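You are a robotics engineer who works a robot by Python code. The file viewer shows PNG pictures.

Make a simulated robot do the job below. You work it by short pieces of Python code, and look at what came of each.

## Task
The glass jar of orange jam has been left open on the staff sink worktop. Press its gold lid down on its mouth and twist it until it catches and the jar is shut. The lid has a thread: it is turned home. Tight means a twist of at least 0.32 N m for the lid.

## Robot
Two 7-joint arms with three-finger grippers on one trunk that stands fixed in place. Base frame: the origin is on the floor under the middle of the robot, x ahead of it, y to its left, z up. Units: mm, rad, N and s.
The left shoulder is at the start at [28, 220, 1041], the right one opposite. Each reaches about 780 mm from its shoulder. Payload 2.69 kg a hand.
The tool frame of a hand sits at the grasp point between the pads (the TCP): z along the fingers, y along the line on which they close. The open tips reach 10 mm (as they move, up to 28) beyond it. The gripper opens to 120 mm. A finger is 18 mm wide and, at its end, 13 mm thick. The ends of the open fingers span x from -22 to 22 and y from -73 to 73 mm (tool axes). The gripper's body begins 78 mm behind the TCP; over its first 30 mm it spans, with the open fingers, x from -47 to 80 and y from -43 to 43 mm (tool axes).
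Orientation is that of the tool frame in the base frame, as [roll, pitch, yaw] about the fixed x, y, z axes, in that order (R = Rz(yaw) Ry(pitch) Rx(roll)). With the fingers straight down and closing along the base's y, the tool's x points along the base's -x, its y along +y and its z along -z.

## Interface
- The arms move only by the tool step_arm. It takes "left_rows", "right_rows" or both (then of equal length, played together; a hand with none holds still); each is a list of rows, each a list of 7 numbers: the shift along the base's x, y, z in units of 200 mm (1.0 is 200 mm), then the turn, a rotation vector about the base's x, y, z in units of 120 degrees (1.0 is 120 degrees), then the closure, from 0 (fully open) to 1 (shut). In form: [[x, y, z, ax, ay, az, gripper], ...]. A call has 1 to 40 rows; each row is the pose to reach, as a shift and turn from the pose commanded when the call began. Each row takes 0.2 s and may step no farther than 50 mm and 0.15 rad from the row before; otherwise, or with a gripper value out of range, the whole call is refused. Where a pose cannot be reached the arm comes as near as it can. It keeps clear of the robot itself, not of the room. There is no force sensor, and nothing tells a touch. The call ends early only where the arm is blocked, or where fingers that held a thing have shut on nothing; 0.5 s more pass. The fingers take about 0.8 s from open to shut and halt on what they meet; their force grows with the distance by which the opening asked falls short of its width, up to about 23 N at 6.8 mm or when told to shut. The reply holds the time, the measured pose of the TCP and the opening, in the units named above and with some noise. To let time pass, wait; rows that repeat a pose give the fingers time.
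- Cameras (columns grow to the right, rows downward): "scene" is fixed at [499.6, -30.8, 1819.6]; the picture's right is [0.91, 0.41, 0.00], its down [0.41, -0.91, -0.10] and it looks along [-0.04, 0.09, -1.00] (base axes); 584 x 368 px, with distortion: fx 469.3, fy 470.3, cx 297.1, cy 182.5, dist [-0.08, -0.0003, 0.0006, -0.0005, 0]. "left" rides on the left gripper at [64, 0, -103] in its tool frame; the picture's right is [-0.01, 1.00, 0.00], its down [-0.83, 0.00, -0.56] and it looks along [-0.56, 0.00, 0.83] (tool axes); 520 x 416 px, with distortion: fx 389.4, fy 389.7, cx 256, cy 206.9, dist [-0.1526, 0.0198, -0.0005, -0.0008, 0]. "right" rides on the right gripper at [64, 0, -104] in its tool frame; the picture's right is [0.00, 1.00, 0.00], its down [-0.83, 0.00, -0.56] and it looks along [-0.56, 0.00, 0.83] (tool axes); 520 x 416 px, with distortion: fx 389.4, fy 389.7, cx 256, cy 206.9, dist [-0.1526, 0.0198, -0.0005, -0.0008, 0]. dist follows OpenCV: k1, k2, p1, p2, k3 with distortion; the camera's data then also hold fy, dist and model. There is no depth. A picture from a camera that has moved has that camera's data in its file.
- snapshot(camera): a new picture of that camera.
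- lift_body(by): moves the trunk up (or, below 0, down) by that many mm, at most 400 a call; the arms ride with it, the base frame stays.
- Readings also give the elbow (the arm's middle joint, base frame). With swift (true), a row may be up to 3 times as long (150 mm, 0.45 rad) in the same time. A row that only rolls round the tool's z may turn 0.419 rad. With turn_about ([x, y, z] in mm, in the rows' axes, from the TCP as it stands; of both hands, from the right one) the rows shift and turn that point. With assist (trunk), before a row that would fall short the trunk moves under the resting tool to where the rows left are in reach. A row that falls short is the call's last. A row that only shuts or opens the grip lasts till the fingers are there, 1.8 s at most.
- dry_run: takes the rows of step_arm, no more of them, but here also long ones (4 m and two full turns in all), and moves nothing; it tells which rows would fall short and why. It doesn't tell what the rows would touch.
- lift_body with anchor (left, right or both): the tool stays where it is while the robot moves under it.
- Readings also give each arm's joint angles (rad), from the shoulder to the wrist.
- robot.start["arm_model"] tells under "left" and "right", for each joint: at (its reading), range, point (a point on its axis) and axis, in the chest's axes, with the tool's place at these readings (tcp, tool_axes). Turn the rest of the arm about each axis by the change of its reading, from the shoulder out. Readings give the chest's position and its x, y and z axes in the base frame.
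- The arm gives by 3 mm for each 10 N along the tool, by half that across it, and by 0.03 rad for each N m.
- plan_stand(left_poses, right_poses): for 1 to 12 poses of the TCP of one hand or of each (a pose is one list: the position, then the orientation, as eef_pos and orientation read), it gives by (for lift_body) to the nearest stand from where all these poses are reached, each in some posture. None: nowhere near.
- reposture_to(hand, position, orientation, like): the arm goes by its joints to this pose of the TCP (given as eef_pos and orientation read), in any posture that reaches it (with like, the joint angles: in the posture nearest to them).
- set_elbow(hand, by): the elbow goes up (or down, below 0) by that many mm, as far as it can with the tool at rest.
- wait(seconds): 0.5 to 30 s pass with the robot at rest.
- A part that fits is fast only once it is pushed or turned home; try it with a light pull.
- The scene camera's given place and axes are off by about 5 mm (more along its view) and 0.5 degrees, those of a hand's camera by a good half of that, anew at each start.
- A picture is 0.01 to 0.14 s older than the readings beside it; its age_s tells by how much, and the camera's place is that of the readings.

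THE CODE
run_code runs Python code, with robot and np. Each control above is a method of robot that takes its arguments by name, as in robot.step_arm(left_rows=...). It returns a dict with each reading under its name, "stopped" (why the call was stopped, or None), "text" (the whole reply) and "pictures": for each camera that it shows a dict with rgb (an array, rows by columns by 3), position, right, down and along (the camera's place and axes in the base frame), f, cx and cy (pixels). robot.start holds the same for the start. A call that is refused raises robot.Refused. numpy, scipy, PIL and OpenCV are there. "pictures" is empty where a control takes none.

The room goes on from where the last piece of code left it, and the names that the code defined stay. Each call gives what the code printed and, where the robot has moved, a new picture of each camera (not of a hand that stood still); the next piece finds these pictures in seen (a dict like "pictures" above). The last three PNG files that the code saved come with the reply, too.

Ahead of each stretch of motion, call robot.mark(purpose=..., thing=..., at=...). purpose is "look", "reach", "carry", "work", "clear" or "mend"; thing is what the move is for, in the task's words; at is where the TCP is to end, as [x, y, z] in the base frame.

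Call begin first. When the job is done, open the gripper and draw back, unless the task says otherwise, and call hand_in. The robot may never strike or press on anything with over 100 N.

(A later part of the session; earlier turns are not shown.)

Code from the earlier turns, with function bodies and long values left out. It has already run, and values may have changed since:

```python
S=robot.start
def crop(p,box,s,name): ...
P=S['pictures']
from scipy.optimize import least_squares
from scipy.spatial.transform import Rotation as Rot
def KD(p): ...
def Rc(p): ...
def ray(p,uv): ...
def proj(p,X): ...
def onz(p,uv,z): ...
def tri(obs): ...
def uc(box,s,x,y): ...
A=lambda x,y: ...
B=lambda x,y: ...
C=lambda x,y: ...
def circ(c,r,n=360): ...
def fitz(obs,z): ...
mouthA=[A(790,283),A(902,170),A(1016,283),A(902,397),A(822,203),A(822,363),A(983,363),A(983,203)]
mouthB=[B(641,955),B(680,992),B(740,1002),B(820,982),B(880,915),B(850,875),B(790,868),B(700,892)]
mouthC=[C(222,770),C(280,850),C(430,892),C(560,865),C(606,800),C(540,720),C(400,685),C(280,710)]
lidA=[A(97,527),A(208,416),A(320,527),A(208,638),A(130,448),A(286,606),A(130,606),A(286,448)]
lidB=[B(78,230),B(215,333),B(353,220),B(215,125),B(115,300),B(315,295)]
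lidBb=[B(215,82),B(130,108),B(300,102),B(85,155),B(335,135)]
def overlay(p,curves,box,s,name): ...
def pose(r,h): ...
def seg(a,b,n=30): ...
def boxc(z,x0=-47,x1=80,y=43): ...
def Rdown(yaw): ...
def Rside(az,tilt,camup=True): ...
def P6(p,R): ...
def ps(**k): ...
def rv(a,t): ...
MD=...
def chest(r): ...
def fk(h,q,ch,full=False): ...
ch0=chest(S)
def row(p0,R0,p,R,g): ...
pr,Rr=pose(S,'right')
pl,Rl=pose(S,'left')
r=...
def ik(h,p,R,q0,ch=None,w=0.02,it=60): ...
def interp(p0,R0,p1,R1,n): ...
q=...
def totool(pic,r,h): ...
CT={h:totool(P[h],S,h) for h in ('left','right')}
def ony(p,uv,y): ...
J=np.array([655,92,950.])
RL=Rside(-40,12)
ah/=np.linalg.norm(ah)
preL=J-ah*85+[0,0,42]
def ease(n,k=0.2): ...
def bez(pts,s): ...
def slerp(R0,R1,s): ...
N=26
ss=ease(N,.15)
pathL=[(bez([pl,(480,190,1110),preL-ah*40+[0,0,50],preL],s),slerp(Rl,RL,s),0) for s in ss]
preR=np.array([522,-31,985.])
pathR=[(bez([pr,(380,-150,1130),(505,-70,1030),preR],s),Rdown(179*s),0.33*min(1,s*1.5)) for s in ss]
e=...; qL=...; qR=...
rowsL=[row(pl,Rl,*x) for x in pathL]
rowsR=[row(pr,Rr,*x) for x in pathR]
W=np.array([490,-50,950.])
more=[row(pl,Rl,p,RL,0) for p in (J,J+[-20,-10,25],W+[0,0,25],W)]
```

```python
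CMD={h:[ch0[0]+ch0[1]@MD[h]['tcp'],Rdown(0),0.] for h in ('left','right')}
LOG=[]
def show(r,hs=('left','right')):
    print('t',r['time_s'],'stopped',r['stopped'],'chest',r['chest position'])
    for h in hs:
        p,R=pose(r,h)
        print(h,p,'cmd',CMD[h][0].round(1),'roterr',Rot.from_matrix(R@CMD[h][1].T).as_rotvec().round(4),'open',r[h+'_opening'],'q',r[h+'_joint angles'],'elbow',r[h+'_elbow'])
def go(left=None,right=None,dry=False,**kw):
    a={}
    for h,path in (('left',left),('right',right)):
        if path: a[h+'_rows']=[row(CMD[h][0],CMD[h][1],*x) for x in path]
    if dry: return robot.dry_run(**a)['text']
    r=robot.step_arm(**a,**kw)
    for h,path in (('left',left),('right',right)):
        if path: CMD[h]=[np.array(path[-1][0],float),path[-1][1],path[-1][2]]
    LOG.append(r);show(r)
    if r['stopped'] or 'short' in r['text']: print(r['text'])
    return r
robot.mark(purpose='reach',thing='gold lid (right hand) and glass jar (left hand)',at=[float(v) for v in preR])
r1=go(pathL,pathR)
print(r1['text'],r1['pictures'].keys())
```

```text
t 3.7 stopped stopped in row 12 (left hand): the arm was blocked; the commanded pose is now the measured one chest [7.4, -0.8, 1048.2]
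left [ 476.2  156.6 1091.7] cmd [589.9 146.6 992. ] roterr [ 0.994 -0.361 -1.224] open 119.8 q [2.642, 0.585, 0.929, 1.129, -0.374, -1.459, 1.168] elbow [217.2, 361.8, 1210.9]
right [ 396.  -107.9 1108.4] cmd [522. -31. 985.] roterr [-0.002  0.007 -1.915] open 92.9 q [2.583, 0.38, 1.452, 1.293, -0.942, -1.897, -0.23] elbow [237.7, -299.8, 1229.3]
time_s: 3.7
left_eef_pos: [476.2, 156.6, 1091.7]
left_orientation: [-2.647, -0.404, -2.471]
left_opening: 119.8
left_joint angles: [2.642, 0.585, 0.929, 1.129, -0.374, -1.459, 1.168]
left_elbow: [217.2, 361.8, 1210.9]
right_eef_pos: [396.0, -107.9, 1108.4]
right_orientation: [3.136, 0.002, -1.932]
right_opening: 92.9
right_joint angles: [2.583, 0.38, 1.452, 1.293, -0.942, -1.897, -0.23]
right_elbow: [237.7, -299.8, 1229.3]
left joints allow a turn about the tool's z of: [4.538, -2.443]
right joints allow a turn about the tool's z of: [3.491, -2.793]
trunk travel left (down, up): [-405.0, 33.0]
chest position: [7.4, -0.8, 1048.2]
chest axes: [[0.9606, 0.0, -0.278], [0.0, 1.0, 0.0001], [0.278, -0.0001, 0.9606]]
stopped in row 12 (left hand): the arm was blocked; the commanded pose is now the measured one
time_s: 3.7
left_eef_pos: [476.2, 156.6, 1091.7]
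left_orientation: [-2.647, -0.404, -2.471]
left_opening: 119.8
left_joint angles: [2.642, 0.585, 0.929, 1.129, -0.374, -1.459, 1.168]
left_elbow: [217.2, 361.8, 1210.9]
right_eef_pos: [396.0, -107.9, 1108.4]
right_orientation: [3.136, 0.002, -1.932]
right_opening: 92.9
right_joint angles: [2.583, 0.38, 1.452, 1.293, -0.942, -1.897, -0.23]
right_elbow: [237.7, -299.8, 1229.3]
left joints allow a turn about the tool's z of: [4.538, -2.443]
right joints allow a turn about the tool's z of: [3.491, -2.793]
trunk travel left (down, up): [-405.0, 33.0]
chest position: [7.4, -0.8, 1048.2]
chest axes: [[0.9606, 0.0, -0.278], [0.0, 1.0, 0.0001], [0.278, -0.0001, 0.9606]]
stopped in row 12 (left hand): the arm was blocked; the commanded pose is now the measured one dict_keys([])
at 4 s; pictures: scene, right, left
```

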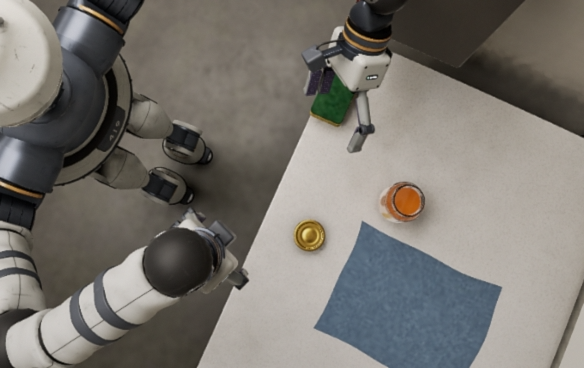

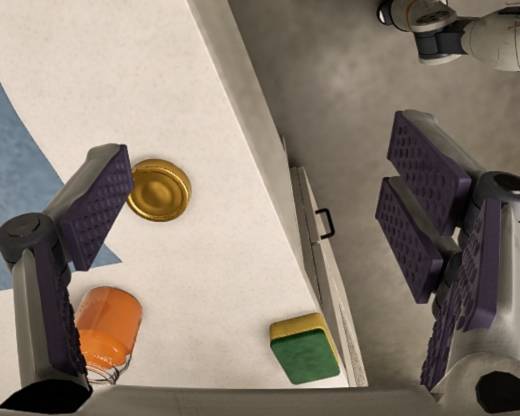

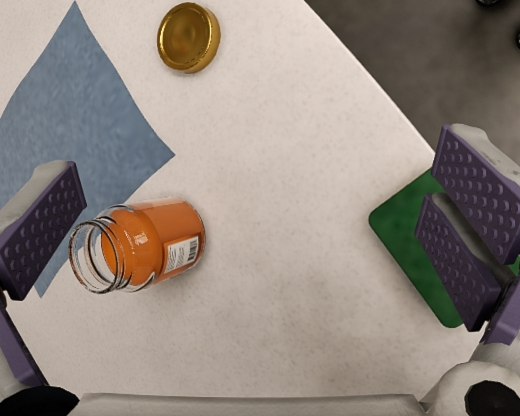

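```python
P1=dict(seen);ch1=chest(r1)
for h in ('left','right'):
    p,R,pts,_=fk(h,r1[h+'_joint angles'],ch1,True);print(h,p,R,pts,sep='\n')
print('cab bottom corner',tri([(P['left'],(365,14)),(P['right'],(431,53)),(P['scene'],(357,23))]))
print('handle',tri([(P['left'],(407,10)),(P['right'],(480,58))]))
for z in (0,100,900,1200): print(z,onz(P['scene'],(357,23),z),onz(P['scene'],(461,67),z))
for i in range(7,13):
    p,R,_=pathL[i];print(i+1,p.round(1),(p-220*R[:,2]).round(1),Rot.from_matrix(pose(r1,'left')[1]@R.T).as_rotvec().round(3),pathR[i][0].round(1))
crop(P1['scene'],(250,0,584,170),4,'a.png');crop(P1['right'],(0,0,520,416),2,'b.png');crop(P['left'],(260,0,520,416),3,'c.png')
```

```text
left
[ 476.438  155.605 1091.725]
[[-0.721 -0.693  0.025]
 [-0.572  0.574 -0.586]
 [ 0.391 -0.436 -0.81 ]]
[[  26.612  153.4   1042.655]
 [  26.612  219.4   1042.662]
 [  77.952  267.623 1094.381]
 [ 218.44   361.272 1211.987]
 [ 303.435  351.92  1241.887]
 [ 470.981  284.689 1270.332]
 [ 472.362  252.518 1225.756]]
right
[ 395.667 -108.462 1109.155]
[[-0.354 -0.935 -0.004]
 [-0.935  0.354  0.004]
 [-0.002  0.005 -1.   ]]
[[  26.612 -155.    1042.625]
 [  26.612 -221.    1042.618]
 [  87.007 -253.467 1096.756]
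 [ 238.052 -302.937 1227.467]
 [ 299.719 -252.686 1270.847]
 [ 396.472 -109.231 1329.63 ]
 [ 396.32  -109.032 1274.545]]
cab bottom corner (array([385.3, 365.3, 589.3]), [np.float64(38.5), np.float64(133.8), np.float64(171.2)])
handle (array([399.6, 505.1, 281.8]), [np.float64(0.6), np.float64(0.6)])
0 [384.788 826.848   0.   ] [843.229 831.897   0.   ]
100 [391.098 779.714 100.   ] [824.345 784.486 100.   ]
900 [441.576 402.643 900.   ] [673.265 405.195 900.   ]
1200 [ 460.505  261.242 1200.   ] [ 616.611  262.961 1200.   ]
8 [ 457.3  175.2 1100.8] [ 463.2  276.  1296.3] [-0.15   0.054  0.185] [ 362.8 -112.8 1132.1]
9 [ 468.7  175.7 1095.6] [ 470.2  290.1 1283.5] [-0.082  0.029  0.1  ] [ 377.1 -111.4 1122.2]
10 [ 479.6  175.9 1090. ] [ 475.6  302.8 1269.7] [-0.013  0.004  0.016] [ 391.  -109.2 1112.2]
11 [ 490.2  175.7 1084.1] [ 479.3  314.1 1254.8] [ 0.056 -0.021 -0.069] [ 404.5 -106.2 1102.2]
12 [ 500.4  175.2 1078. ] [ 481.4  323.7 1239.1] [ 0.125 -0.046 -0.154] [ 417.6 -102.4 1092.2]
13 [ 510.1  174.3 1071.6] [ 482.1  331.6 1222.8] [ 0.194 -0.071 -0.239] [ 430.2  -98.1 1082.2]
at 4 s; pictures: a.png, b.png, c.png
```

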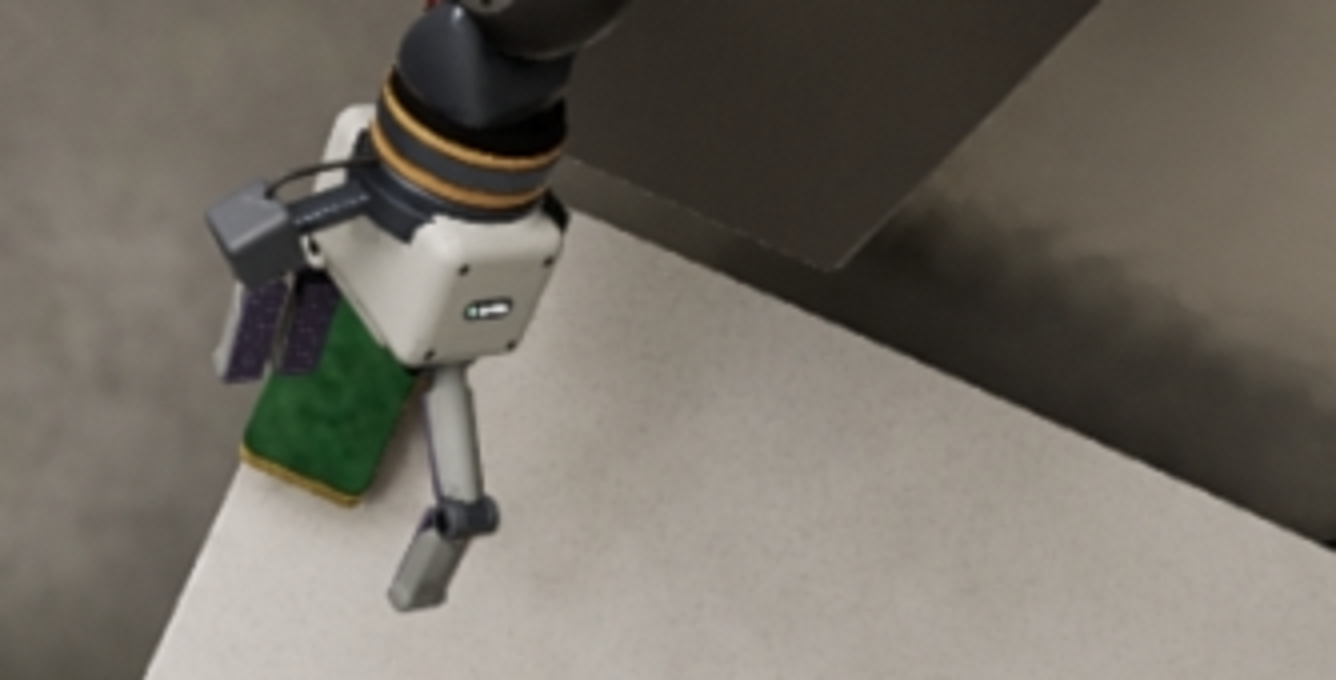

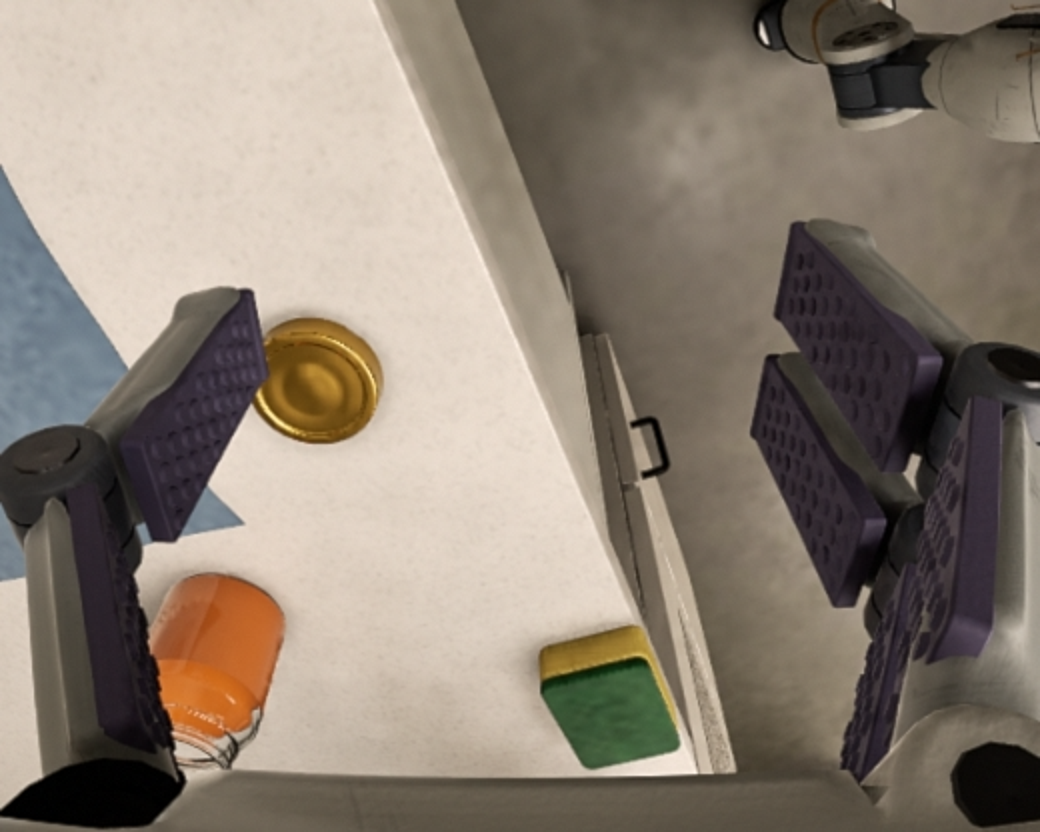

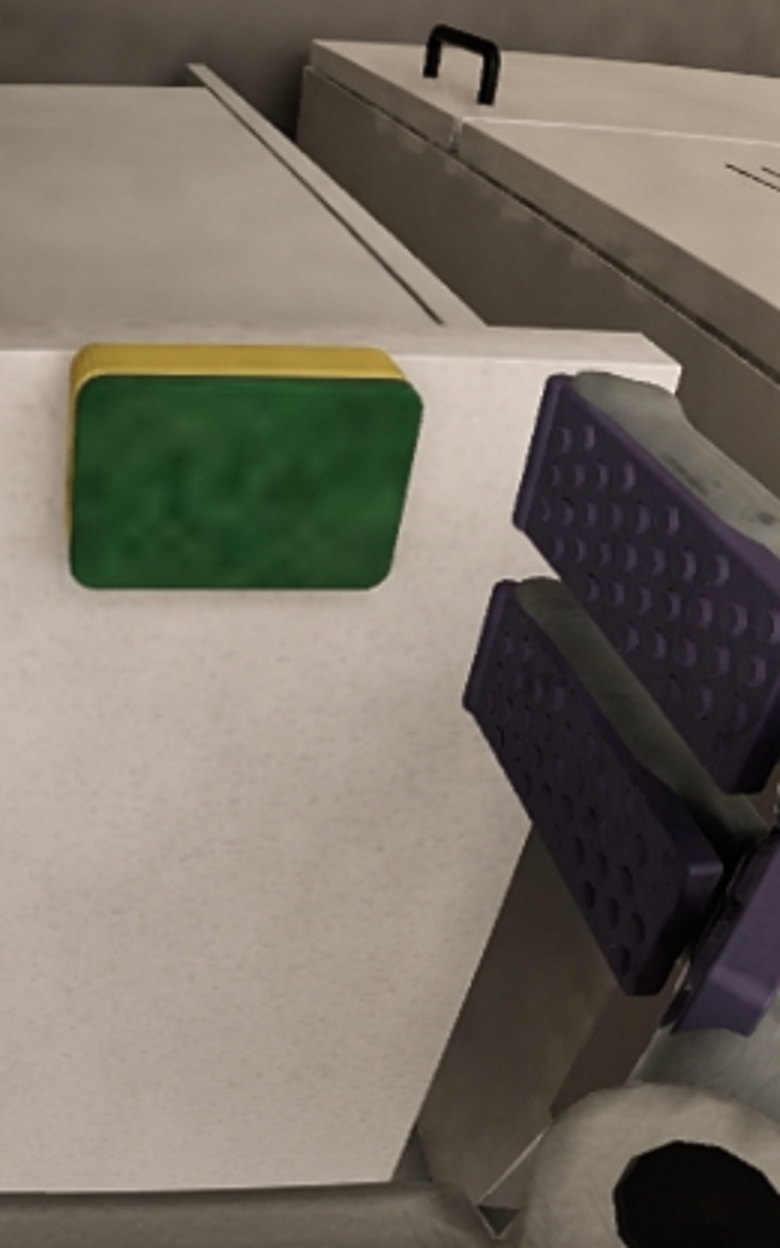

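```python
print('box corner',tri([(P['scene'],(459,67)),(P['left'],uc((260,0),3,553,1112))]))
print('unit corner',tri([(P['left'],(365,14)),(P['right'],(431,53))]))
for y in (340,360,380,400,420,450):
    a=ony(P['scene'],(357,23),y);b=ony(P['scene'],(459,67),y);print(y,a.round(),b.round(),proj(P['left'],[a,b]).round().tolist(),proj(P['right'],[a,b]).round().tolist())
crop(P['scene'],(300,0,440,70),9,'a.png');crop(P['left'],(380,250,520,416),6,'b.png');crop(P1['left'],(0,0,520,416),2,'c.png')
```

```text
box corner (array([ 648.2,  346.8, 1016.8]), [np.float64(1.4), np.float64(1.4)])
unit corner (array([440.2, 467.6,  49.6]), [np.float64(0.5), np.float64(0.5)])
340 [ 450.  340. 1033.] [ 645.  340. 1034.] [[528.0, 219.0], [446.0, 384.0]] [[639.0, 262.0], [564.0, 368.0]]
360 [447. 360. 990.] [652. 360. 992.] [[522.0, 184.0], [448.0, 352.0]] [[628.0, 237.0], [558.0, 347.0]]
380 [445. 380. 948.] [660. 380. 950.] [[516.0, 156.0], [449.0, 325.0]] [[619.0, 215.0], [552.0, 327.0]]
400 [442. 400. 906.] [668. 400. 907.] [[511.0, 134.0], [449.0, 302.0]] [[610.0, 196.0], [547.0, 310.0]]
420 [439. 420. 863.] [676. 420. 865.] [[507.0, 115.0], [450.0, 282.0]] [[602.0, 179.0], [542.0, 295.0]]
450 [435. 450. 800.] [688. 450. 801.] [[502.0, 94.0], [450.0, 257.0]] [[591.0, 158.0], [535.0, 275.0]]
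at 4 s; pictures: a.png, b.png, c.png
```

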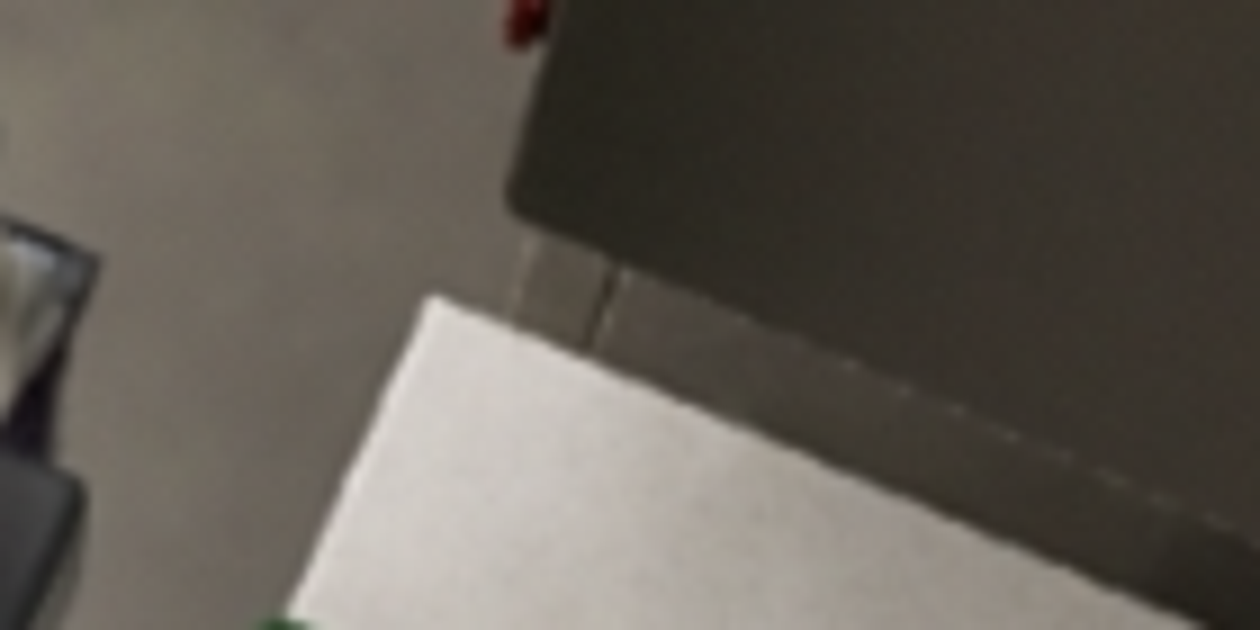

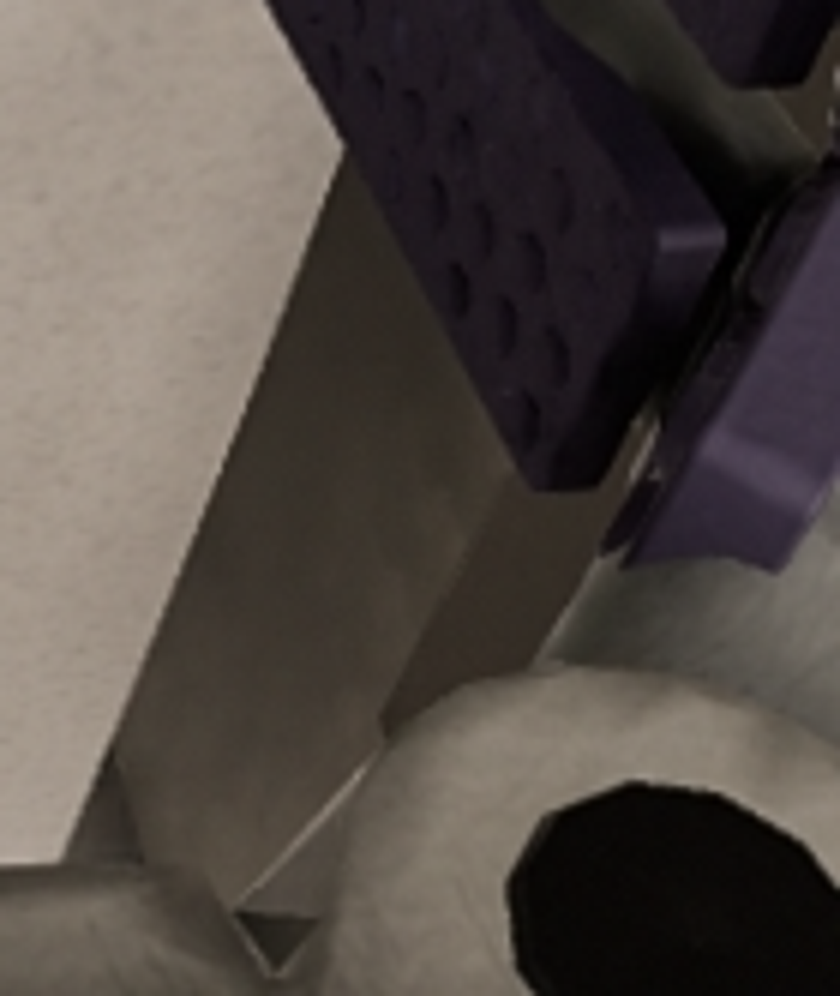

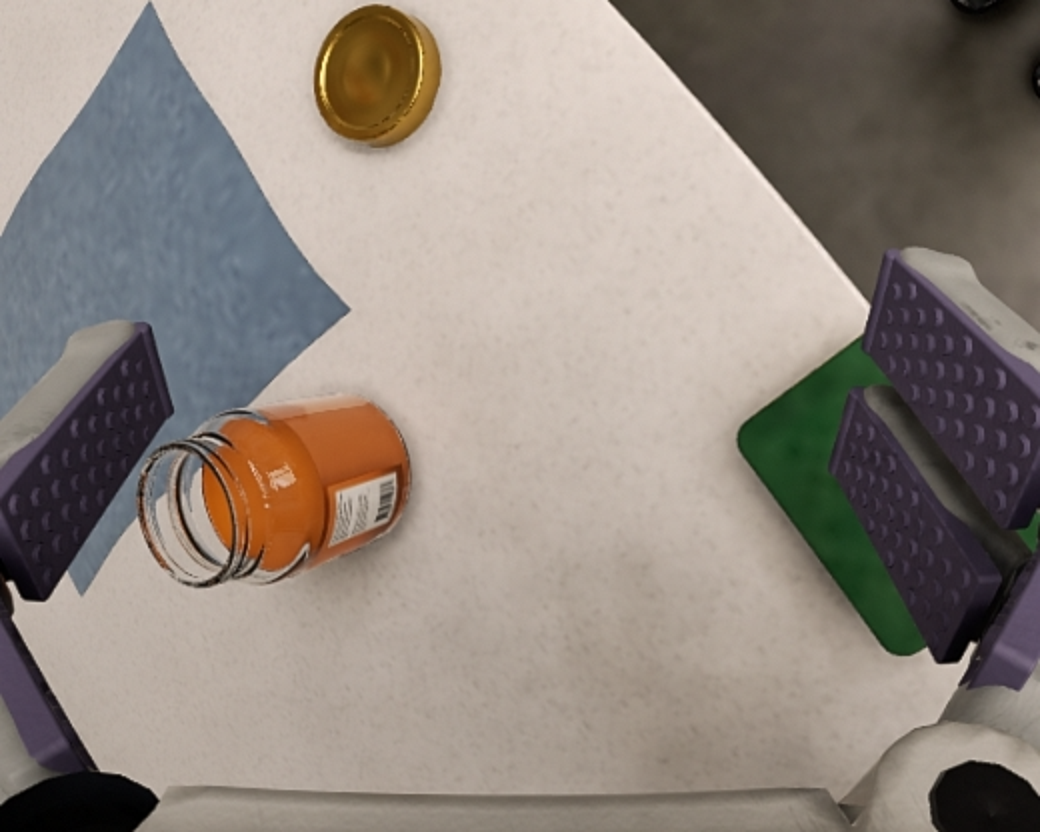

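```python
from scipy.spatial import cKDTree
print('knuckle',onz(P['scene'],(251,123),1169)-pl)
def grid(x0,x1,y0,y1,z0,z1,d=7):
    g=[np.linspace(a,b,max(2,int(abs(b-a)/d)+1)) for a,b in ((x0,x1),(y0,y1),(z0,z1))]
    return np.stack(np.meshgrid(*g),-1).reshape(-1,3)
def tipz(op): return np.interp(op,[0,40,60,80,93,120],[28,27,25,21.5,18.5,10])
def handpts(op):
    w=op/2;t=tipz(op);L=[]
    for s,xw in ((1,22),(-1,9)):
        L.append(grid(-xw,xw,s*w,s*(w+14),t-25,t));L.append(grid(-xw,xw,s*w,s*(w+26),t-58,t-25))
        for u in np.linspace(0,1,6): L.append(grid(-xw,xw,-10,10,-8,8)+[0,s*((w+15)*(1-u)+25*u),(t-50)*(1-u)-88*u])
    L+=[grid(-28,28,-43,43,-135,-78),grid(-47,-28,-20,20,-125,-85),grid(48,82,-16,16,-130,-90),grid(28,50,-8,8,-140,-115)]
    for z in range(-220,-130,10): L.append(circ((0,0,z),38,24))
    return np.vstack(L)
def boxd(X,lo,hi): return np.linalg.norm(np.maximum(0,np.maximum(np.array(lo)-X,X-np.array(hi))),axis=1).min()
def clear(pathL,pathR,r,jar=(655,92),every=2):
    qL=np.array(r['left_joint angles']);qR=np.array(r['right_joint angles']);ch=chest(r)
    for i,((a,Ra,ga),(b,Rb,gb)) in enumerate(zip(pathL,pathR)):
        qL,e,_=ik('left',a,Ra,qL,ch);qR,e2,_=ik('right',b,Rb,qR,ch)
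        if (len(pathL)-1-i)%every: continue
        XL=a+handpts(max(70,120*(1-ga)))@Ra.T;XR=b+handpts(max(60,120*(1-gb)))@Rb.T
        pts=fk('left',qL,ch,True)[2];fa=seg(pts[3],pts[5])
        jd=np.hypot(np.maximum(0,np.linalg.norm(XL[:,:2]-jar,axis=1)-35),np.maximum(0,XL[:,2]-1010)).min()
        print(i+1,'wrist',pts[5].round(),'elb',pts[3].round(),'box %.0f sponge %.0f jar %.0f hands %.0f zminL %.0f zminR %.0f err %.0f %.0f'%(min(boxd(XL,(430,340,900),(660,600,1600)),boxd(fa,(430,340,900),(660,600,1600))-45),min(boxd(XL,(432,181,900),(496,282,937)),boxd(fa,(432,181,900),(496,282,937))-42),jd,cKDTree(XL).query(XR)[0].min(),XL[:,2].min(),XR[:,2].min(),e,e2))
    print(qL,qR)
for h in ('left','right'):
    p,R=pose(r1,h);CMD[h]=[(p+fk(h,r1[h+'_joint angles'],ch1)[0])/2,R,1-r1[h+'_opening']/120]
RL=Rside(-32,12);ah=np.array([RL[0,2],RL[1,2],0]);ah/=np.linalg.norm(ah)
preL=J-ah*80+[0,0,40]
p0,R0,_=CMD['left'];w0=p0-220*R0[:,2];w1=preL-220*RL[:,2]
N=20;ss=ease(N,.2)
pathL=[]
for s in ss:
    R=slerp(R0,RL,s);w=bez([w0,w0+[-25,-50,-20],w1+[0,0,90],w1],s);pathL.append((w+220*R[:,2],R,0.12*s))
p0,R0,g0=CMD['right'];preR=np.array([524,-40,978.])
pathR=[(bez([p0,(450,-125,1070),(520,-110,1010),preR],s),slerp(R0,Rdown(185),s),g0+(0.35-g0)*min(1,2*s)) for s in ss]
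clear(pathL,pathR,r1)
print(go(pathL,pathR,dry=True))
```

```text
knuckle [  6.377 -82.805  44.3  ]
2 wrist [ 467.  279. 1267.] elb [ 216.  363. 1212.] box 1 sponge 107 jar 134 hands 198 zminL 1044 zminR 1084 err 0 0
4 wrist [ 459.  267. 1254.] elb [ 212.  369. 1213.] box 11 sponge 112 jar 130 hands 179 zminL 1044 zminR 1070 err 0 0
6 wrist [ 449.  258. 1234.] elb [ 207.  377. 1211.] box 21 sponge 124 jar 121 hands 165 zminL 1040 zminR 1054 err 0 0
8 wrist [ 438.  252. 1209.] elb [ 203.  385. 1207.] box 28 sponge 131 jar 107 hands 137 zminL 1034 zminR 1036 err 0 0
10 wrist [ 428.  248. 1179.] elb [ 201.  393. 1201.] box 33 sponge 133 jar 88 hands 115 zminL 1024 zminR 1019 err 0 0
12 wrist [ 419.  247. 1147.] elb [ 202.  401. 1191.] box 37 sponge 112 jar 64 hands 87 zminL 1013 zminR 1002 err 0 0
14 wrist [ 412.  247. 1113.] elb [ 205.  410. 1175.] box 39 sponge 87 jar 41 hands 60 zminL 1000 zminR 987 err 0 0
16 wrist [ 407.  248. 1078.] elb [ 211.  419. 1151.] box 39 sponge 61 jar 29 hands 47 zminL 985 zminR 972 err 0 0
18 wrist [ 405.  249. 1049.] elb [ 216.  426. 1126.] box 39 sponge 36 jar 39 hands 48 zminL 972 zminR 961 err 0 0
20 wrist [ 404.  249. 1036.] elb [ 218.  428. 1114.] box 39 sponge 27 jar 46 hands 47 zminL 962 zminR 956 err 0 0
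[ 2.288  0.878  0.973  1.868 -0.094  0.325  1.945] [ 2.177 -0.046  1.5    0.602 -1.314 -1.789 -2.564]
every row is in reach
at 4 s; pictures: scene
```

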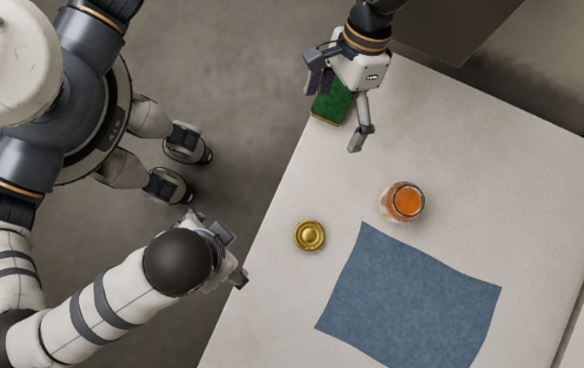

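```python
RL=Rside(-27,12);ah=np.array([RL[0,2],RL[1,2],0]);ah/=np.linalg.norm(ah)
preL=J-ah*80+[0,0,40]
p0,R0,_=CMD['left'];w0=p0-220*R0[:,2];w1=preL-220*RL[:,2]
pathL=[]
for s in ss:
    R=slerp(R0,RL,s);w=bez([w0,w0+[-30,-55,-20],w1+[0,0,90],w1],s);pathL.append((w+220*R[:,2],R,0.12*s))
clear(pathL,pathR,r1)
d=go(pathL,pathR,dry=True);print(d)
```

```text
2 wrist [ 467.  278. 1267.] elb [ 216.  364. 1213.] box 2 sponge 107 jar 134 hands 197 zminL 1044 zminR 1084 err 0 0
4 wrist [ 456.  264. 1254.] elb [ 211.  369. 1214.] box 14 sponge 114 jar 130 hands 177 zminL 1044 zminR 1070 err 0 0
6 wrist [ 444.  251. 1234.] elb [ 205.  376. 1214.] box 27 sponge 127 jar 123 hands 162 zminL 1041 zminR 1054 err 0 0
8 wrist [ 432.  242. 1209.] elb [ 201.  382. 1212.] box 38 sponge 138 jar 109 hands 129 zminL 1035 zminR 1036 err 0 0
10 wrist [ 420.  235. 1179.] elb [ 199.  388. 1209.] box 47 sponge 137 jar 90 hands 104 zminL 1026 zminR 1019 err 0 0
12 wrist [ 409.  231. 1147.] elb [ 200.  392. 1202.] box 54 sponge 116 jar 67 hands 74 zminL 1014 zminR 1002 err 0 0
14 wrist [ 401.  228. 1113.] elb [ 206.  398. 1190.] box 59 sponge 93 jar 42 hands 47 zminL 1001 zminR 987 err 0 0
16 wrist [ 395.  227. 1078.] elb [ 214.  406. 1169.] box 60 sponge 64 jar 29 hands 36 zminL 986 zminR 972 err 0 0
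18 wrist [ 392.  226. 1049.] elb [ 221.  412. 1146.] box 60 sponge 38 jar 38 hands 37 zminL 972 zminR 961 err 0 0
20 wrist [ 392.  226. 1036.] elb [ 225.  414. 1136.] box 59 sponge 27 jar 46 hands 38 zminL 962 zminR 956 err 0 0
[ 2.378  0.801  0.861  1.934 -0.08   0.498  2.045] [ 2.177 -0.046  1.5    0.602 -1.314 -1.789 -2.564]
every row is in reach
at 4 s; pictures: scene
```

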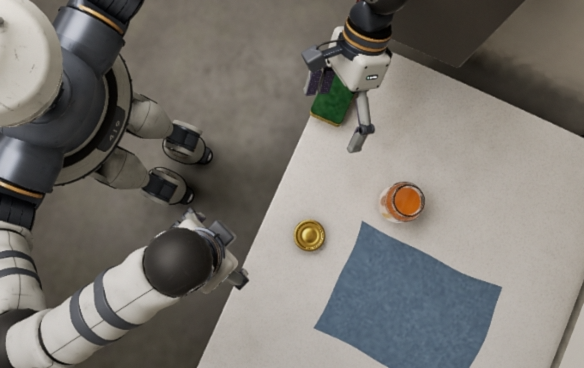

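```python
robot.mark(purpose='reach',thing='gold lid (right hand) and glass jar (left hand)',at=[float(v) for v in preR])
r2=go(pathL,pathR)
```

```text
t 8.2 stopped None chest [8.8, 0.0, 1047.0]
left [584.4 129.  989.5] cmd [583.7 128.3 990. ] roterr [-0.001  0.003 -0.001] open 104.8 q [2.388, 0.799, 0.855, 1.936, -0.077, 0.497, 2.049] elbow [224.9, 414.6, 1136.7]
right [523.7 -39.8 977.9] cmd [524. -40. 978.] roterr [ 0.001  0.001 -0.001] open 77.5 q [2.224, -0.047, 1.363, 0.609, -1.176, -1.747, -2.576] elbow [299.0, -177.9, 1141.4]
at 8 s; pictures: scene, right, left
```

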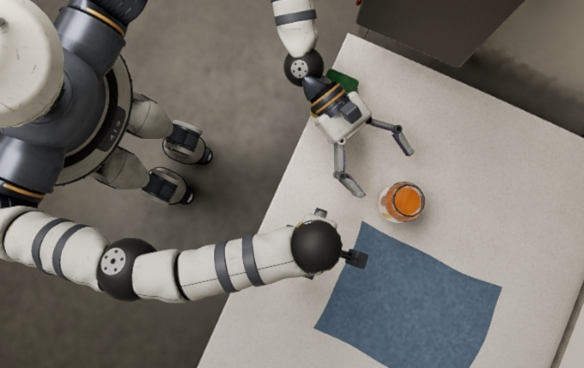

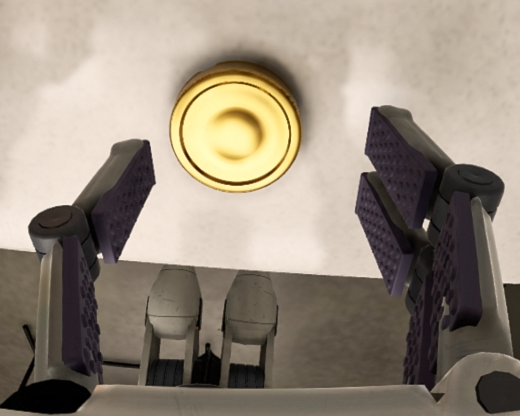

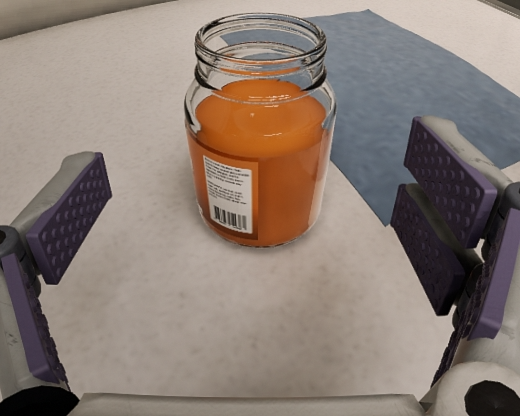

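```python
P2=dict(seen)
crop(P2['right'],(120,40,420,240),4,'a.png');crop(P2['left'],(170,0,410,260),4,'b.png');crop(P1['left'],(50,0,250,310),4,'c.png')
for r,PP in ((S,P),(r1,P1),(r2,P2)):
    for h in ('left','right'):
        c=totool(PP[h],r,h);p,R=fk(h,r[h+'_joint angles'],chest(r));print(h,c['position'],R.T@(PP[h]['position']-p),c['along'],c['right'])
for h in ('left','right'):
    for i in range(3):
        s=robot.snapshot(camera=h);print(list(s.keys()) if i==0 else '',s['pictures'][h]['position'],s['pictures'][h]['along'],s.get(h+'_eef_pos'),s.get('time_s'))
```

```text
left [  64.099   -2.458 -102.427] [  64.462   -0.667 -102.599] [-0.555 -0.002  0.832] [-0.005  1.    -0.   ]
right [  63.1      0.479 -103.2  ] [  63.446   -0.515 -103.216] [-0.556  0.003  0.831] [0.005 1.    0.   ]
left [  65.174   -1.733 -102.463] [  64.597   -0.961 -103.148] [-0.556 -0.004  0.831] [-0.005  1.     0.001]
right [  64.82    -0.471 -103.134] [  64.147   -0.69  -102.396] [-0.557  0.001  0.831] [0.004 1.    0.001]
left [  64.481   -0.117 -102.567] [  64.796   -0.429 -102.793] [-0.556 -0.003  0.831] [-0.005  1.     0.   ]
right [  63.903   -0.866 -102.263] [  62.791   -1.103 -102.745] [-0.556  0.002  0.831] [0.007 1.    0.002]
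['stopped', 'text', 'taken', 'pictures'] [ 507.3  168.7 1074.1] [ 0.62  -0.315 -0.718] None None
 [ 507.3  168.7 1074.1] [ 0.62  -0.315 -0.718] None None
 [ 507.3  168.7 1074.1] [ 0.62  -0.315 -0.718] None None
['stopped', 'text', 'taken', 'pictures'] [ 587.4  -33.5 1080.1] [-0.555 -0.05  -0.831] None None
 [ 587.4  -33.5 1080.1] [-0.555 -0.05  -0.831] None None
 [ 587.4  -33.5 1080.1] [-0.555 -0.05  -0.831] None None
at 8 s; pictures: a.png, b.png, c.png
```

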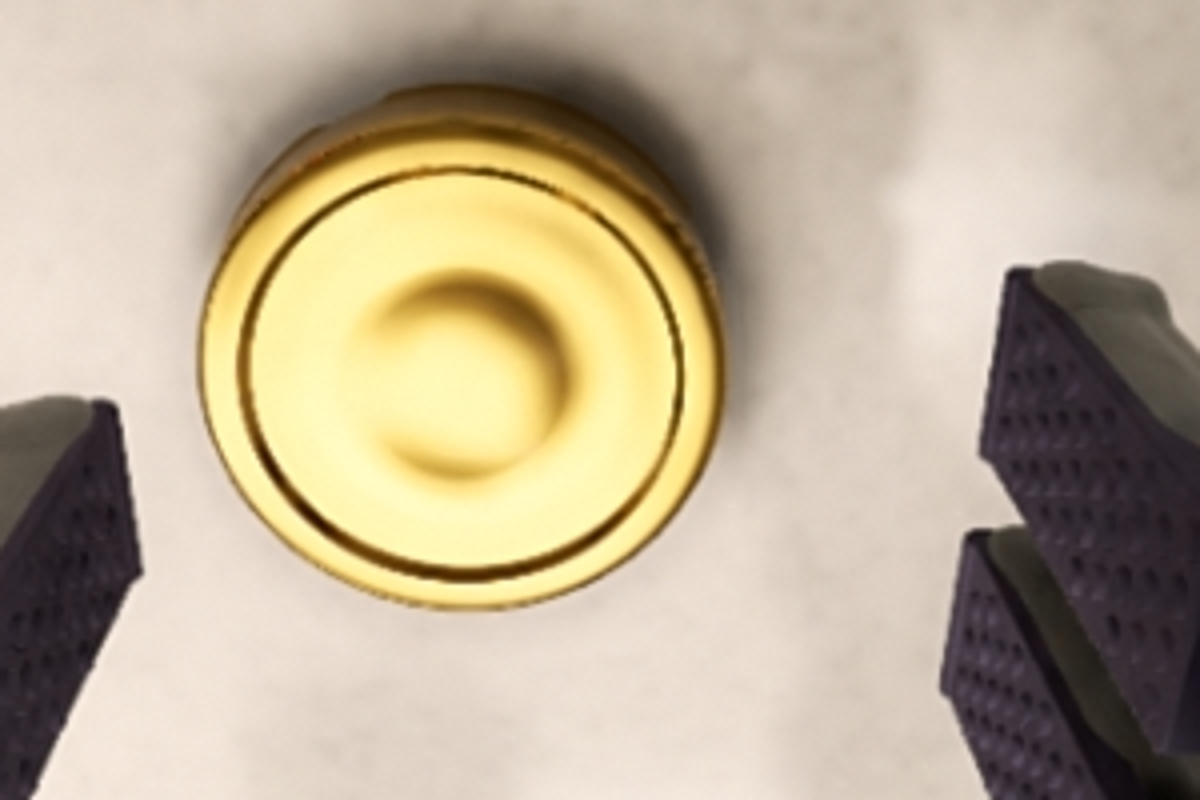

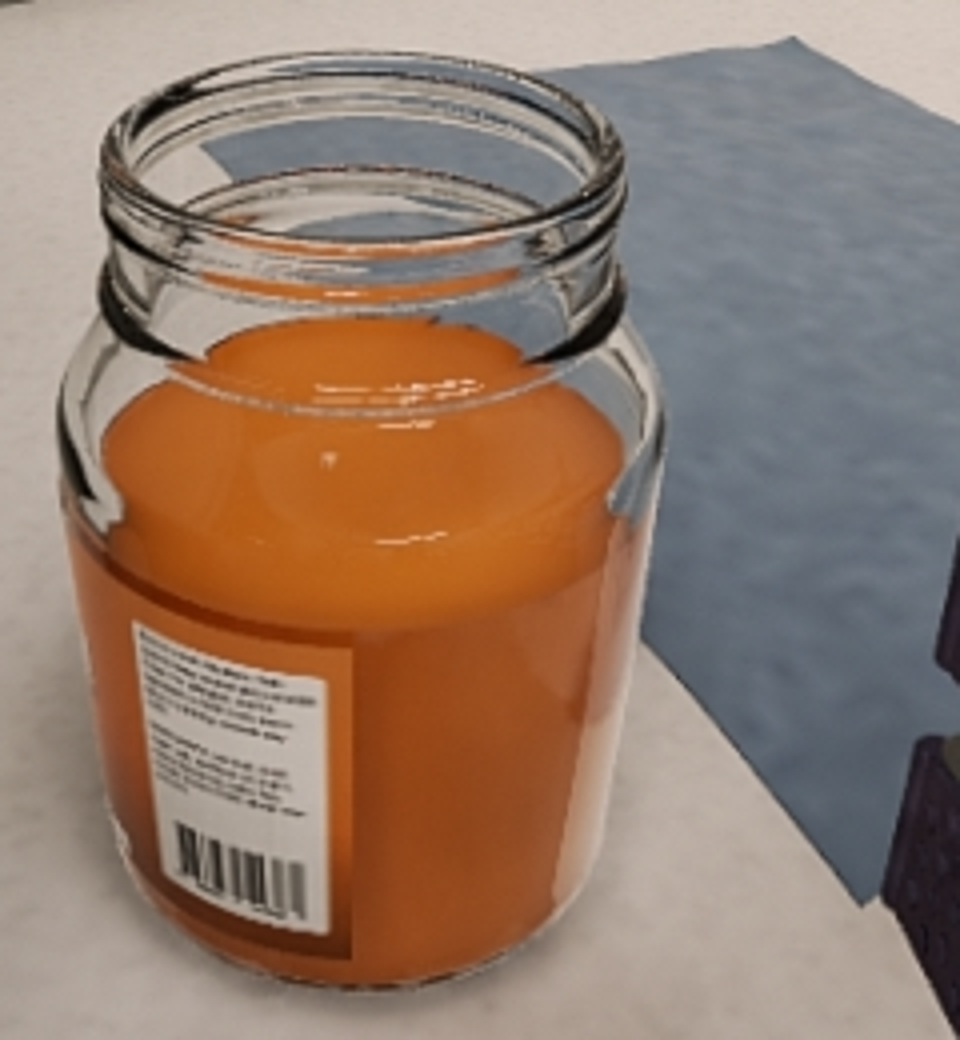

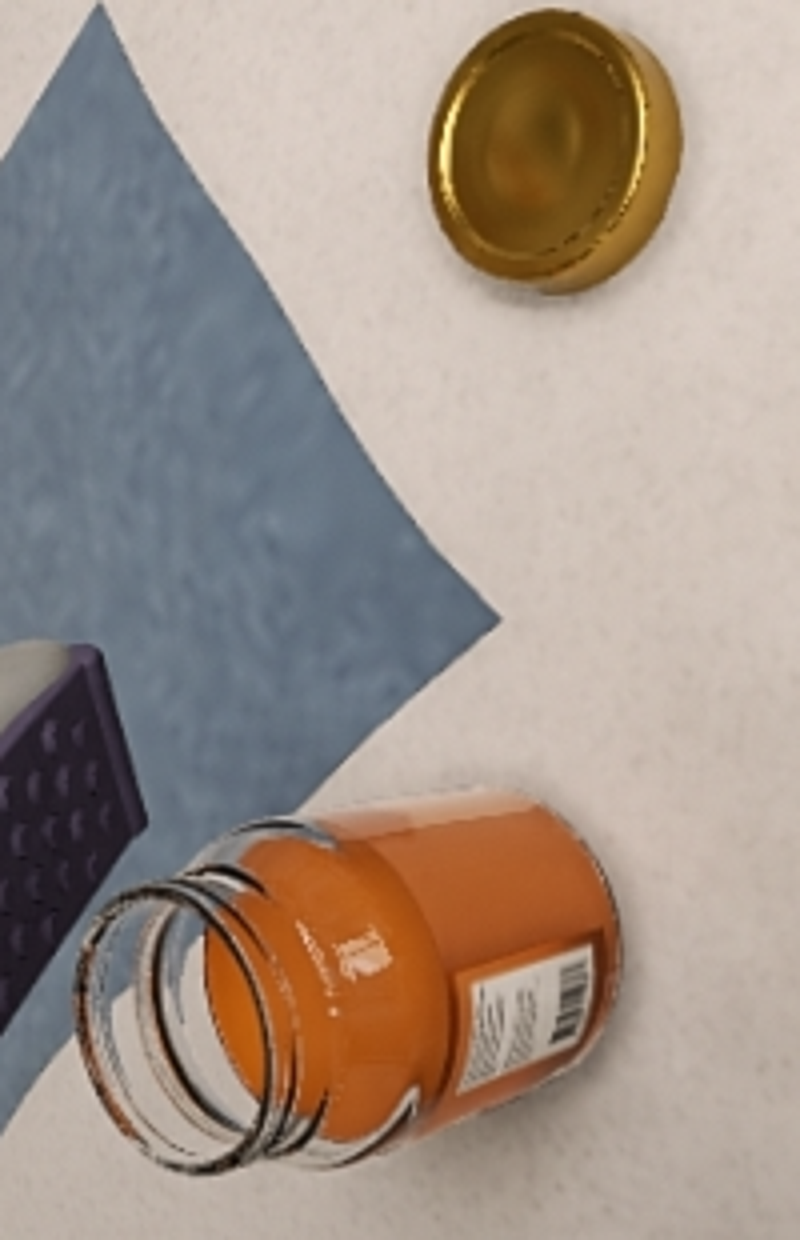

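```python
V={'s':('scene',P['scene']),'r0':('right',P['right']),'l0':('left',P['left']),'r1':('right',P1['right']),'l1':('left',P1['left']),'r2':('right',P2['right']),'l2':('left',P2['left'])}
def mkT(h,pos,along,right):
    c=dict(P[h]);a=np.array(along);a/=np.linalg.norm(a);r=np.array(right);r-=a*(a@r);r/=np.linalg.norm(r)
    c.update(position=np.array(pos),along=a,right=r,down=np.cross(a,r));return c
V['lt']=('left',mkT('left',[64.4,-0.45,-102.7],[-.556,-.003,.831],[-.005,1,0]))
V['rt']=('right',mkT('right',[63.7,-0.4,-103.5],[-.556,.002,.831],[.005,1,0.001]))
def U(box,s,L): return np.array([uc(box,s,*x) for x in L])
uv=lambda L:np.array([x[1] for x in L])
CI=[('mouth','s',uv(mouthA),2),('mouth','r0',uv(mouthB),1),('mouth','l0',uv(mouthC),1),
 ('mouth','l1',U((50,0),4,[(73,990),(90,925),(150,882),(215,925),(262,1010),(274,1090),(250,1155),(200,1175),(135,1145),(90,1070)]),1),
 ('mouth','l2',U((170,0),4,[(102,150),(150,95),(250,60),(360,50),(480,60),(580,98),(626,155),(570,215),(470,243),(360,252),(250,240),(150,208)]),1),
 ('lidT','s',uv(lidA),.7),('lidT','r0',uv([lidB[i] for i in (0,1,2,4,5)]),.5),('lidB','r0',uv(lidBb),.5),
 ('lidT','r2',U((120,40),4,[(198,365),(215,455),(270,535),(360,592),(470,611),(580,583),(670,505),(718,420),(727,360)]),.6),
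 ('lidB','r2',U((120,40),4,[(460,83),(550,100),(630,147),(680,205),(400,91),(270,168)]),.6),
 ('lidT','l1',U((50,0),4,[(428,160),(445,85),(490,28),(540,8),(445,230),(500,279)]),.6),
 ('lidB','l1',U((50,0),4,[(682,145),(668,80),(630,33),(665,220),(615,275),(570,293)]),.6),
 ('lidT','r1',U((0,0),2,[(325,442),(285,432),(365,423),(257,405)]),.8),('lidB','r1',U((0,0),2,[(310,318),(350,328),(377,355),(280,326)]),.8),
 ('base','r0',uv([B(525,585),B(580,530),B(680,497),B(760,520)]),1),('base','l0',uv([C(318,180),C(370,140),C(470,121),C(600,145),C(670,200)]),1),
 ('base','l1',U((50,0),4,[(540,800),(590,855),(624,950),(612,1020),(580,1068)]),1),
 ('base','l2',U((170,0),4,[(140,890),(200,950),(280,985),(370,995),(470,978),(550,925),(590,870)]),1)]
PT=[('c1','s',A(577,424)[1]),('c1','r0',B(462,455)[1]),('c1','l0',C(119,43)[1]),('c1','l1',uc((50,0),4,502,621)),('c1','l2',uc((170,0),4,863,909)),('c1','r1',uc((0,0),2,246,525)),
 ('c2','s',(313.5,327.5)),('c2','r0',(190.5,289)),('c2','l1',uc((50,0),4,100,1)),
 ('a','l0',C(590,203)[1]),('a','l1',uc((50,0),4,594,944)),('a','l2',uc((170,0),4,329,935)),
 ('b','l0',C(566,412)[1]),('b','l1',uc((50,0),4,472,983)),('b','l2',uc((170,0),4,327,679)),
 ('c3','s',(502,287)),('c3','l1',uc((0,0),2,81,596)),('c3','l2',uc((170,0),4,198,143))]
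FT=[('rt',uc((0,100),4,316,235),-1,0,1,120),('rt',uc((0,100),4,361,412),-1,0,-1,120),('rt',uc((390,100),4,223,97),1,1,1,120),('rt',uc((390,100),4,174,292),1,1,-1,120),('rt',uc((390,100),4,152,372),1,-1,1,120),('rt',uc((390,100),4,107,533),1,-1,-1,120)]
FT+=[('rt',uc((120,40),4,*a),*b,77.6) for a,b in zip([(116,402),(143,572),(1007,269),(979,455),(966,533),(940,692)],[f[2:5] for f in FT[:6]])]
FT+=[('lt',a,*b,120) for a,b in zip([uc((50,0),4,101,648),uc((50,0),4,148,824),uc((260,0),3,547,376),uc((260,0),3,513,521),uc((260,0),3,496,582),uc((260,0),3,463,704)],[f[2:5] for f in FT[:6]])]
def adj(p,e):
    R=Rc(p).T;q=dict(p);q['position']=p['position']+R@e[:3];R2=R@Rot.from_rotvec(e[3:]).as_matrix()
    q['right'],q['down'],q['along']=R2.T;return q
x0=dict(scene=np.zeros(6),left=np.zeros(6),right=np.zeros(6),zt=[905],lid=[526,-30,30,30,12],jar=[655,92,1009,27,34],c1=[603,36,906],c2=[605,-187,906],c3=[900,30,906],a=[625,110,915],b=[625,110,960],f=[8.7,12.7,10,21,0])
for k in ('r0','r1','r2','l0','l1','l2'): x0[k]=np.zeros(6)
def unpack(v):
    o={};i=0
    for k,a in x0.items(): o[k]=v[i:i+len(a)];i+=len(a)
    return o
def cres(p,c,r,pts):
    cu=proj(p,circ(c,r,120));i=np.linalg.norm(pts[:,None]-cu,axis=2).argmin(1);t=cu[(i+1)%120]-cu[i-1];t/=np.linalg.norm(t,axis=1)[:,None];d=pts-cu[i]
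    return t[:,0]*d[:,1]-t[:,1]*d[:,0]
def res(v):
    o=unpack(v);cam={k:adj(p,o[c]+(o[k] if k in o else 0)) for k,(c,p) in V.items()};R=[]
    zt=o['zt'][0];l=o['lid'];j=o['jar']
    G=dict(mouth=((j[0],j[1],j[2]),j[3]),base=((j[0],j[1],zt+2),j[4]),lidT=((l[0],l[1],zt+l[4]),l[2]),lidB=((l[0],l[1],zt+.5),l[3]))
    for g,k,pts,sg in CI: R+=list(cres(cam[k],*G[g],pts)/sg)
    for g,k,u in PT: R+=list((proj(cam[k],o[g])[0]-u)/.6)
    f=o['f']
    for k,u,sy,a,b,op in FT: R+=list((proj(cam[k],[a*f[1]+b*f[0],sy*(op/2+f[4]),f[2] if op==120 else f[3]])[0]-u)/.8)
    R+=[(f[0]-8.8)/.4,(f[1]-12.8)/.4,(f[2]-10)/.8,f[4]/.7,(l[2]-l[3]+.3)/.5,(o['c1'][2]-zt-1)/1,(o['c2'][2]-zt-1)/1,(o['c3'][2]-zt-1)/1]
    R+=list(o['scene']/[4,4,7,.007,.007,.007])
    for h in ('left','right'): R+=list(o[h]/[2,2,3,.004,.004,.004])
    for k in ('r0','r1','r2','l0','l1','l2'): R+=list(o[k]/[.5,.5,.5,.001,.001,.001])
    return np.array(R)
sol=least_squares(res,np.concatenate([np.array(a,float) for a in x0.values()]),loss='soft_l1',x_scale='jac',max_nfev=60)
O=unpack(sol.x);sd=unpack(np.sqrt(np.diag(np.linalg.inv(sol.jac.T@sol.jac))))
for k in O: print(k,O[k],sd[k].round(2))
print(np.sqrt(np.mean(sol.fun**2)),np.abs(sol.fun).max())
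```

```text
scene [-0.758 -0.584 11.182  0.003 -0.003  0.003] [3.5  3.46 4.84 0.   0.   0.  ]
left [ 1.779 -1.052 -2.067 -0.003 -0.002 -0.002] [0.38 0.56 0.72 0.   0.   0.  ]
right [-0.05  -1.104 -2.185 -0.002 -0.002  0.   ] [0.36 0.56 0.76 0.   0.   0.  ]
zt [910.15] [0.85]
lid [519.85  -30.042  29.206  29.676  12.865] [0.43 0.52 0.24 0.27 0.81]
jar [ 649.414   92.59  1012.436   27.177   34.72 ] [0.84 0.51 0.7  0.21 0.55]
c1 [600.709  36.679 910.669] [0.68 0.62 0.94]
c2 [ 597.233 -184.745  911.208] [0.99 1.11 1.09]
c3 [898.241  27.015 911.74 ] [2.46 1.78 1.28]
a [620.088 112.151 925.051] [2.17 0.96 2.74]
b [618.916 112.439 968.425] [1.94 0.87 1.92]
f [ 8.877 12.951  8.941 22.542  0.142] [0.09 0.12 0.7  0.85 0.31]
r0 [-0.085 -0.027 -0.033  0.    -0.     0.   ] [0.47 0.47 0.49 0.   0.   0.  ]
r1 [-0.096  0.519 -0.033 -0.    -0.    -0.   ] [0.45 0.63 0.49 0.   0.   0.  ]
r2 [ 0.62   0.175 -0.218 -0.     0.     0.   ] [0.59 0.47 0.52 0.   0.   0.  ]
l0 [ 0.133 -0.08   0.059  0.     0.    -0.   ] [0.46 0.45 0.49 0.   0.   0.  ]
l1 [0.279 0.005 0.127 0.    0.    0.001] [0.44 0.41 0.47 0.   0.   0.  ]
l2 [ 0.01   0.107  0.125 -0.    -0.    -0.001] [0.41 0.48 0.47 0.   0.   0.  ]
1.3551590028840672 19.177785947114455
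at 8 s; pictures: none, as the robot has not moved
```

```python
cam={k:adj(p,O[c]+(O[k] if k in O else 0)) for k,(c,p) in V.items()}
for g,k,u in PT: print(g,k,(proj(cam[k],O[g])[0]-u).round(1))
PT=[x for x in PT if np.linalg.norm(proj(cam[x[1]],O[x[0]])[0]-x[2])<4]
sol=least_squares(res,sol.x,loss='soft_l1',x_scale='jac',max_nfev=60);O=unpack(sol.x)
for k in list(O)[:12]: print(k,O[k])
print(np.sqrt(np.mean(sol.fun**2)),np.abs(sol.fun).max(),np.abs(sol.fun).argmax())
fix=lambda pics,h:adj(pics[h],O[h])
zt=O['zt'][0];l=O['lid'];j=O['jar']
overlay(fix(P2,'left'),[circ((*j[:2],z),r,120) for z,r in ((j[2],j[3]),(zt+2,j[4]),(975,35.3),(997,27.5),(935,35.3))],(170,0,410,260),4,'a.png')
overlay(fix(P1,'left'),[circ((*l[:2],z),r,80) for z,r in ((zt,l[3]),(zt+l[4],l[2]))],(140,0,240,90),9,'b.png')
overlay(fix(P2,'right'),[circ((*l[:2],z),r,80) for z,r in ((zt,l[3]),(zt+l[4],l[2]))],(150,40,330,210),5,'c.png')
```

```text
c1 s [-0.1 -0.3]
c1 r0 [0.3 0.1]
c1 l0 [0.2 0.3]
c1 l1 [ 0.3 -0.1]
c1 l2 [ 0.1 -0.6]
c1 r1 [ 0.2 -0.8]
c2 s [ 0.1 -0.2]
c2 r0 [-0.1 -0.2]
c2 l1 [-0.2  0.1]
a l0 [ 0.1 -0.1]
a l1 [-0.2  0.2]
a l2 [0.1 0.1]
b l0 [0.1 0.1]
b l1 [-0.2  0.5]
b l2 [0.2 0.2]
c3 s [-0.1  0.2]
c3 l1 [-0.5 -1.4]
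c3 l2 [-11.5   0.5]
scene [-0.962 -0.43  10.327  0.004 -0.004 -0.001]
left [ 1.403 -0.87  -2.23  -0.002  0.001 -0.002]
right [-0.143 -0.947 -2.297 -0.001 -0.002  0.   ]
zt [910.064]
lid [519.766 -29.87   29.231  29.684  12.898]
jar [ 649.132   92.768 1012.551   27.164   34.535]
c1 [600.402  36.906 910.818]
c2 [ 597.313 -184.529  910.984]
c3 [898.622  29.145 911.01 ]
a [619.424 112.503 925.768]
b [618.556 112.691 968.694]
f [ 8.874 12.95   8.75  22.356  0.129]
0.5937922661331331 3.5581581153601882 70
at 8 s; pictures: a.png, b.png, c.png
```

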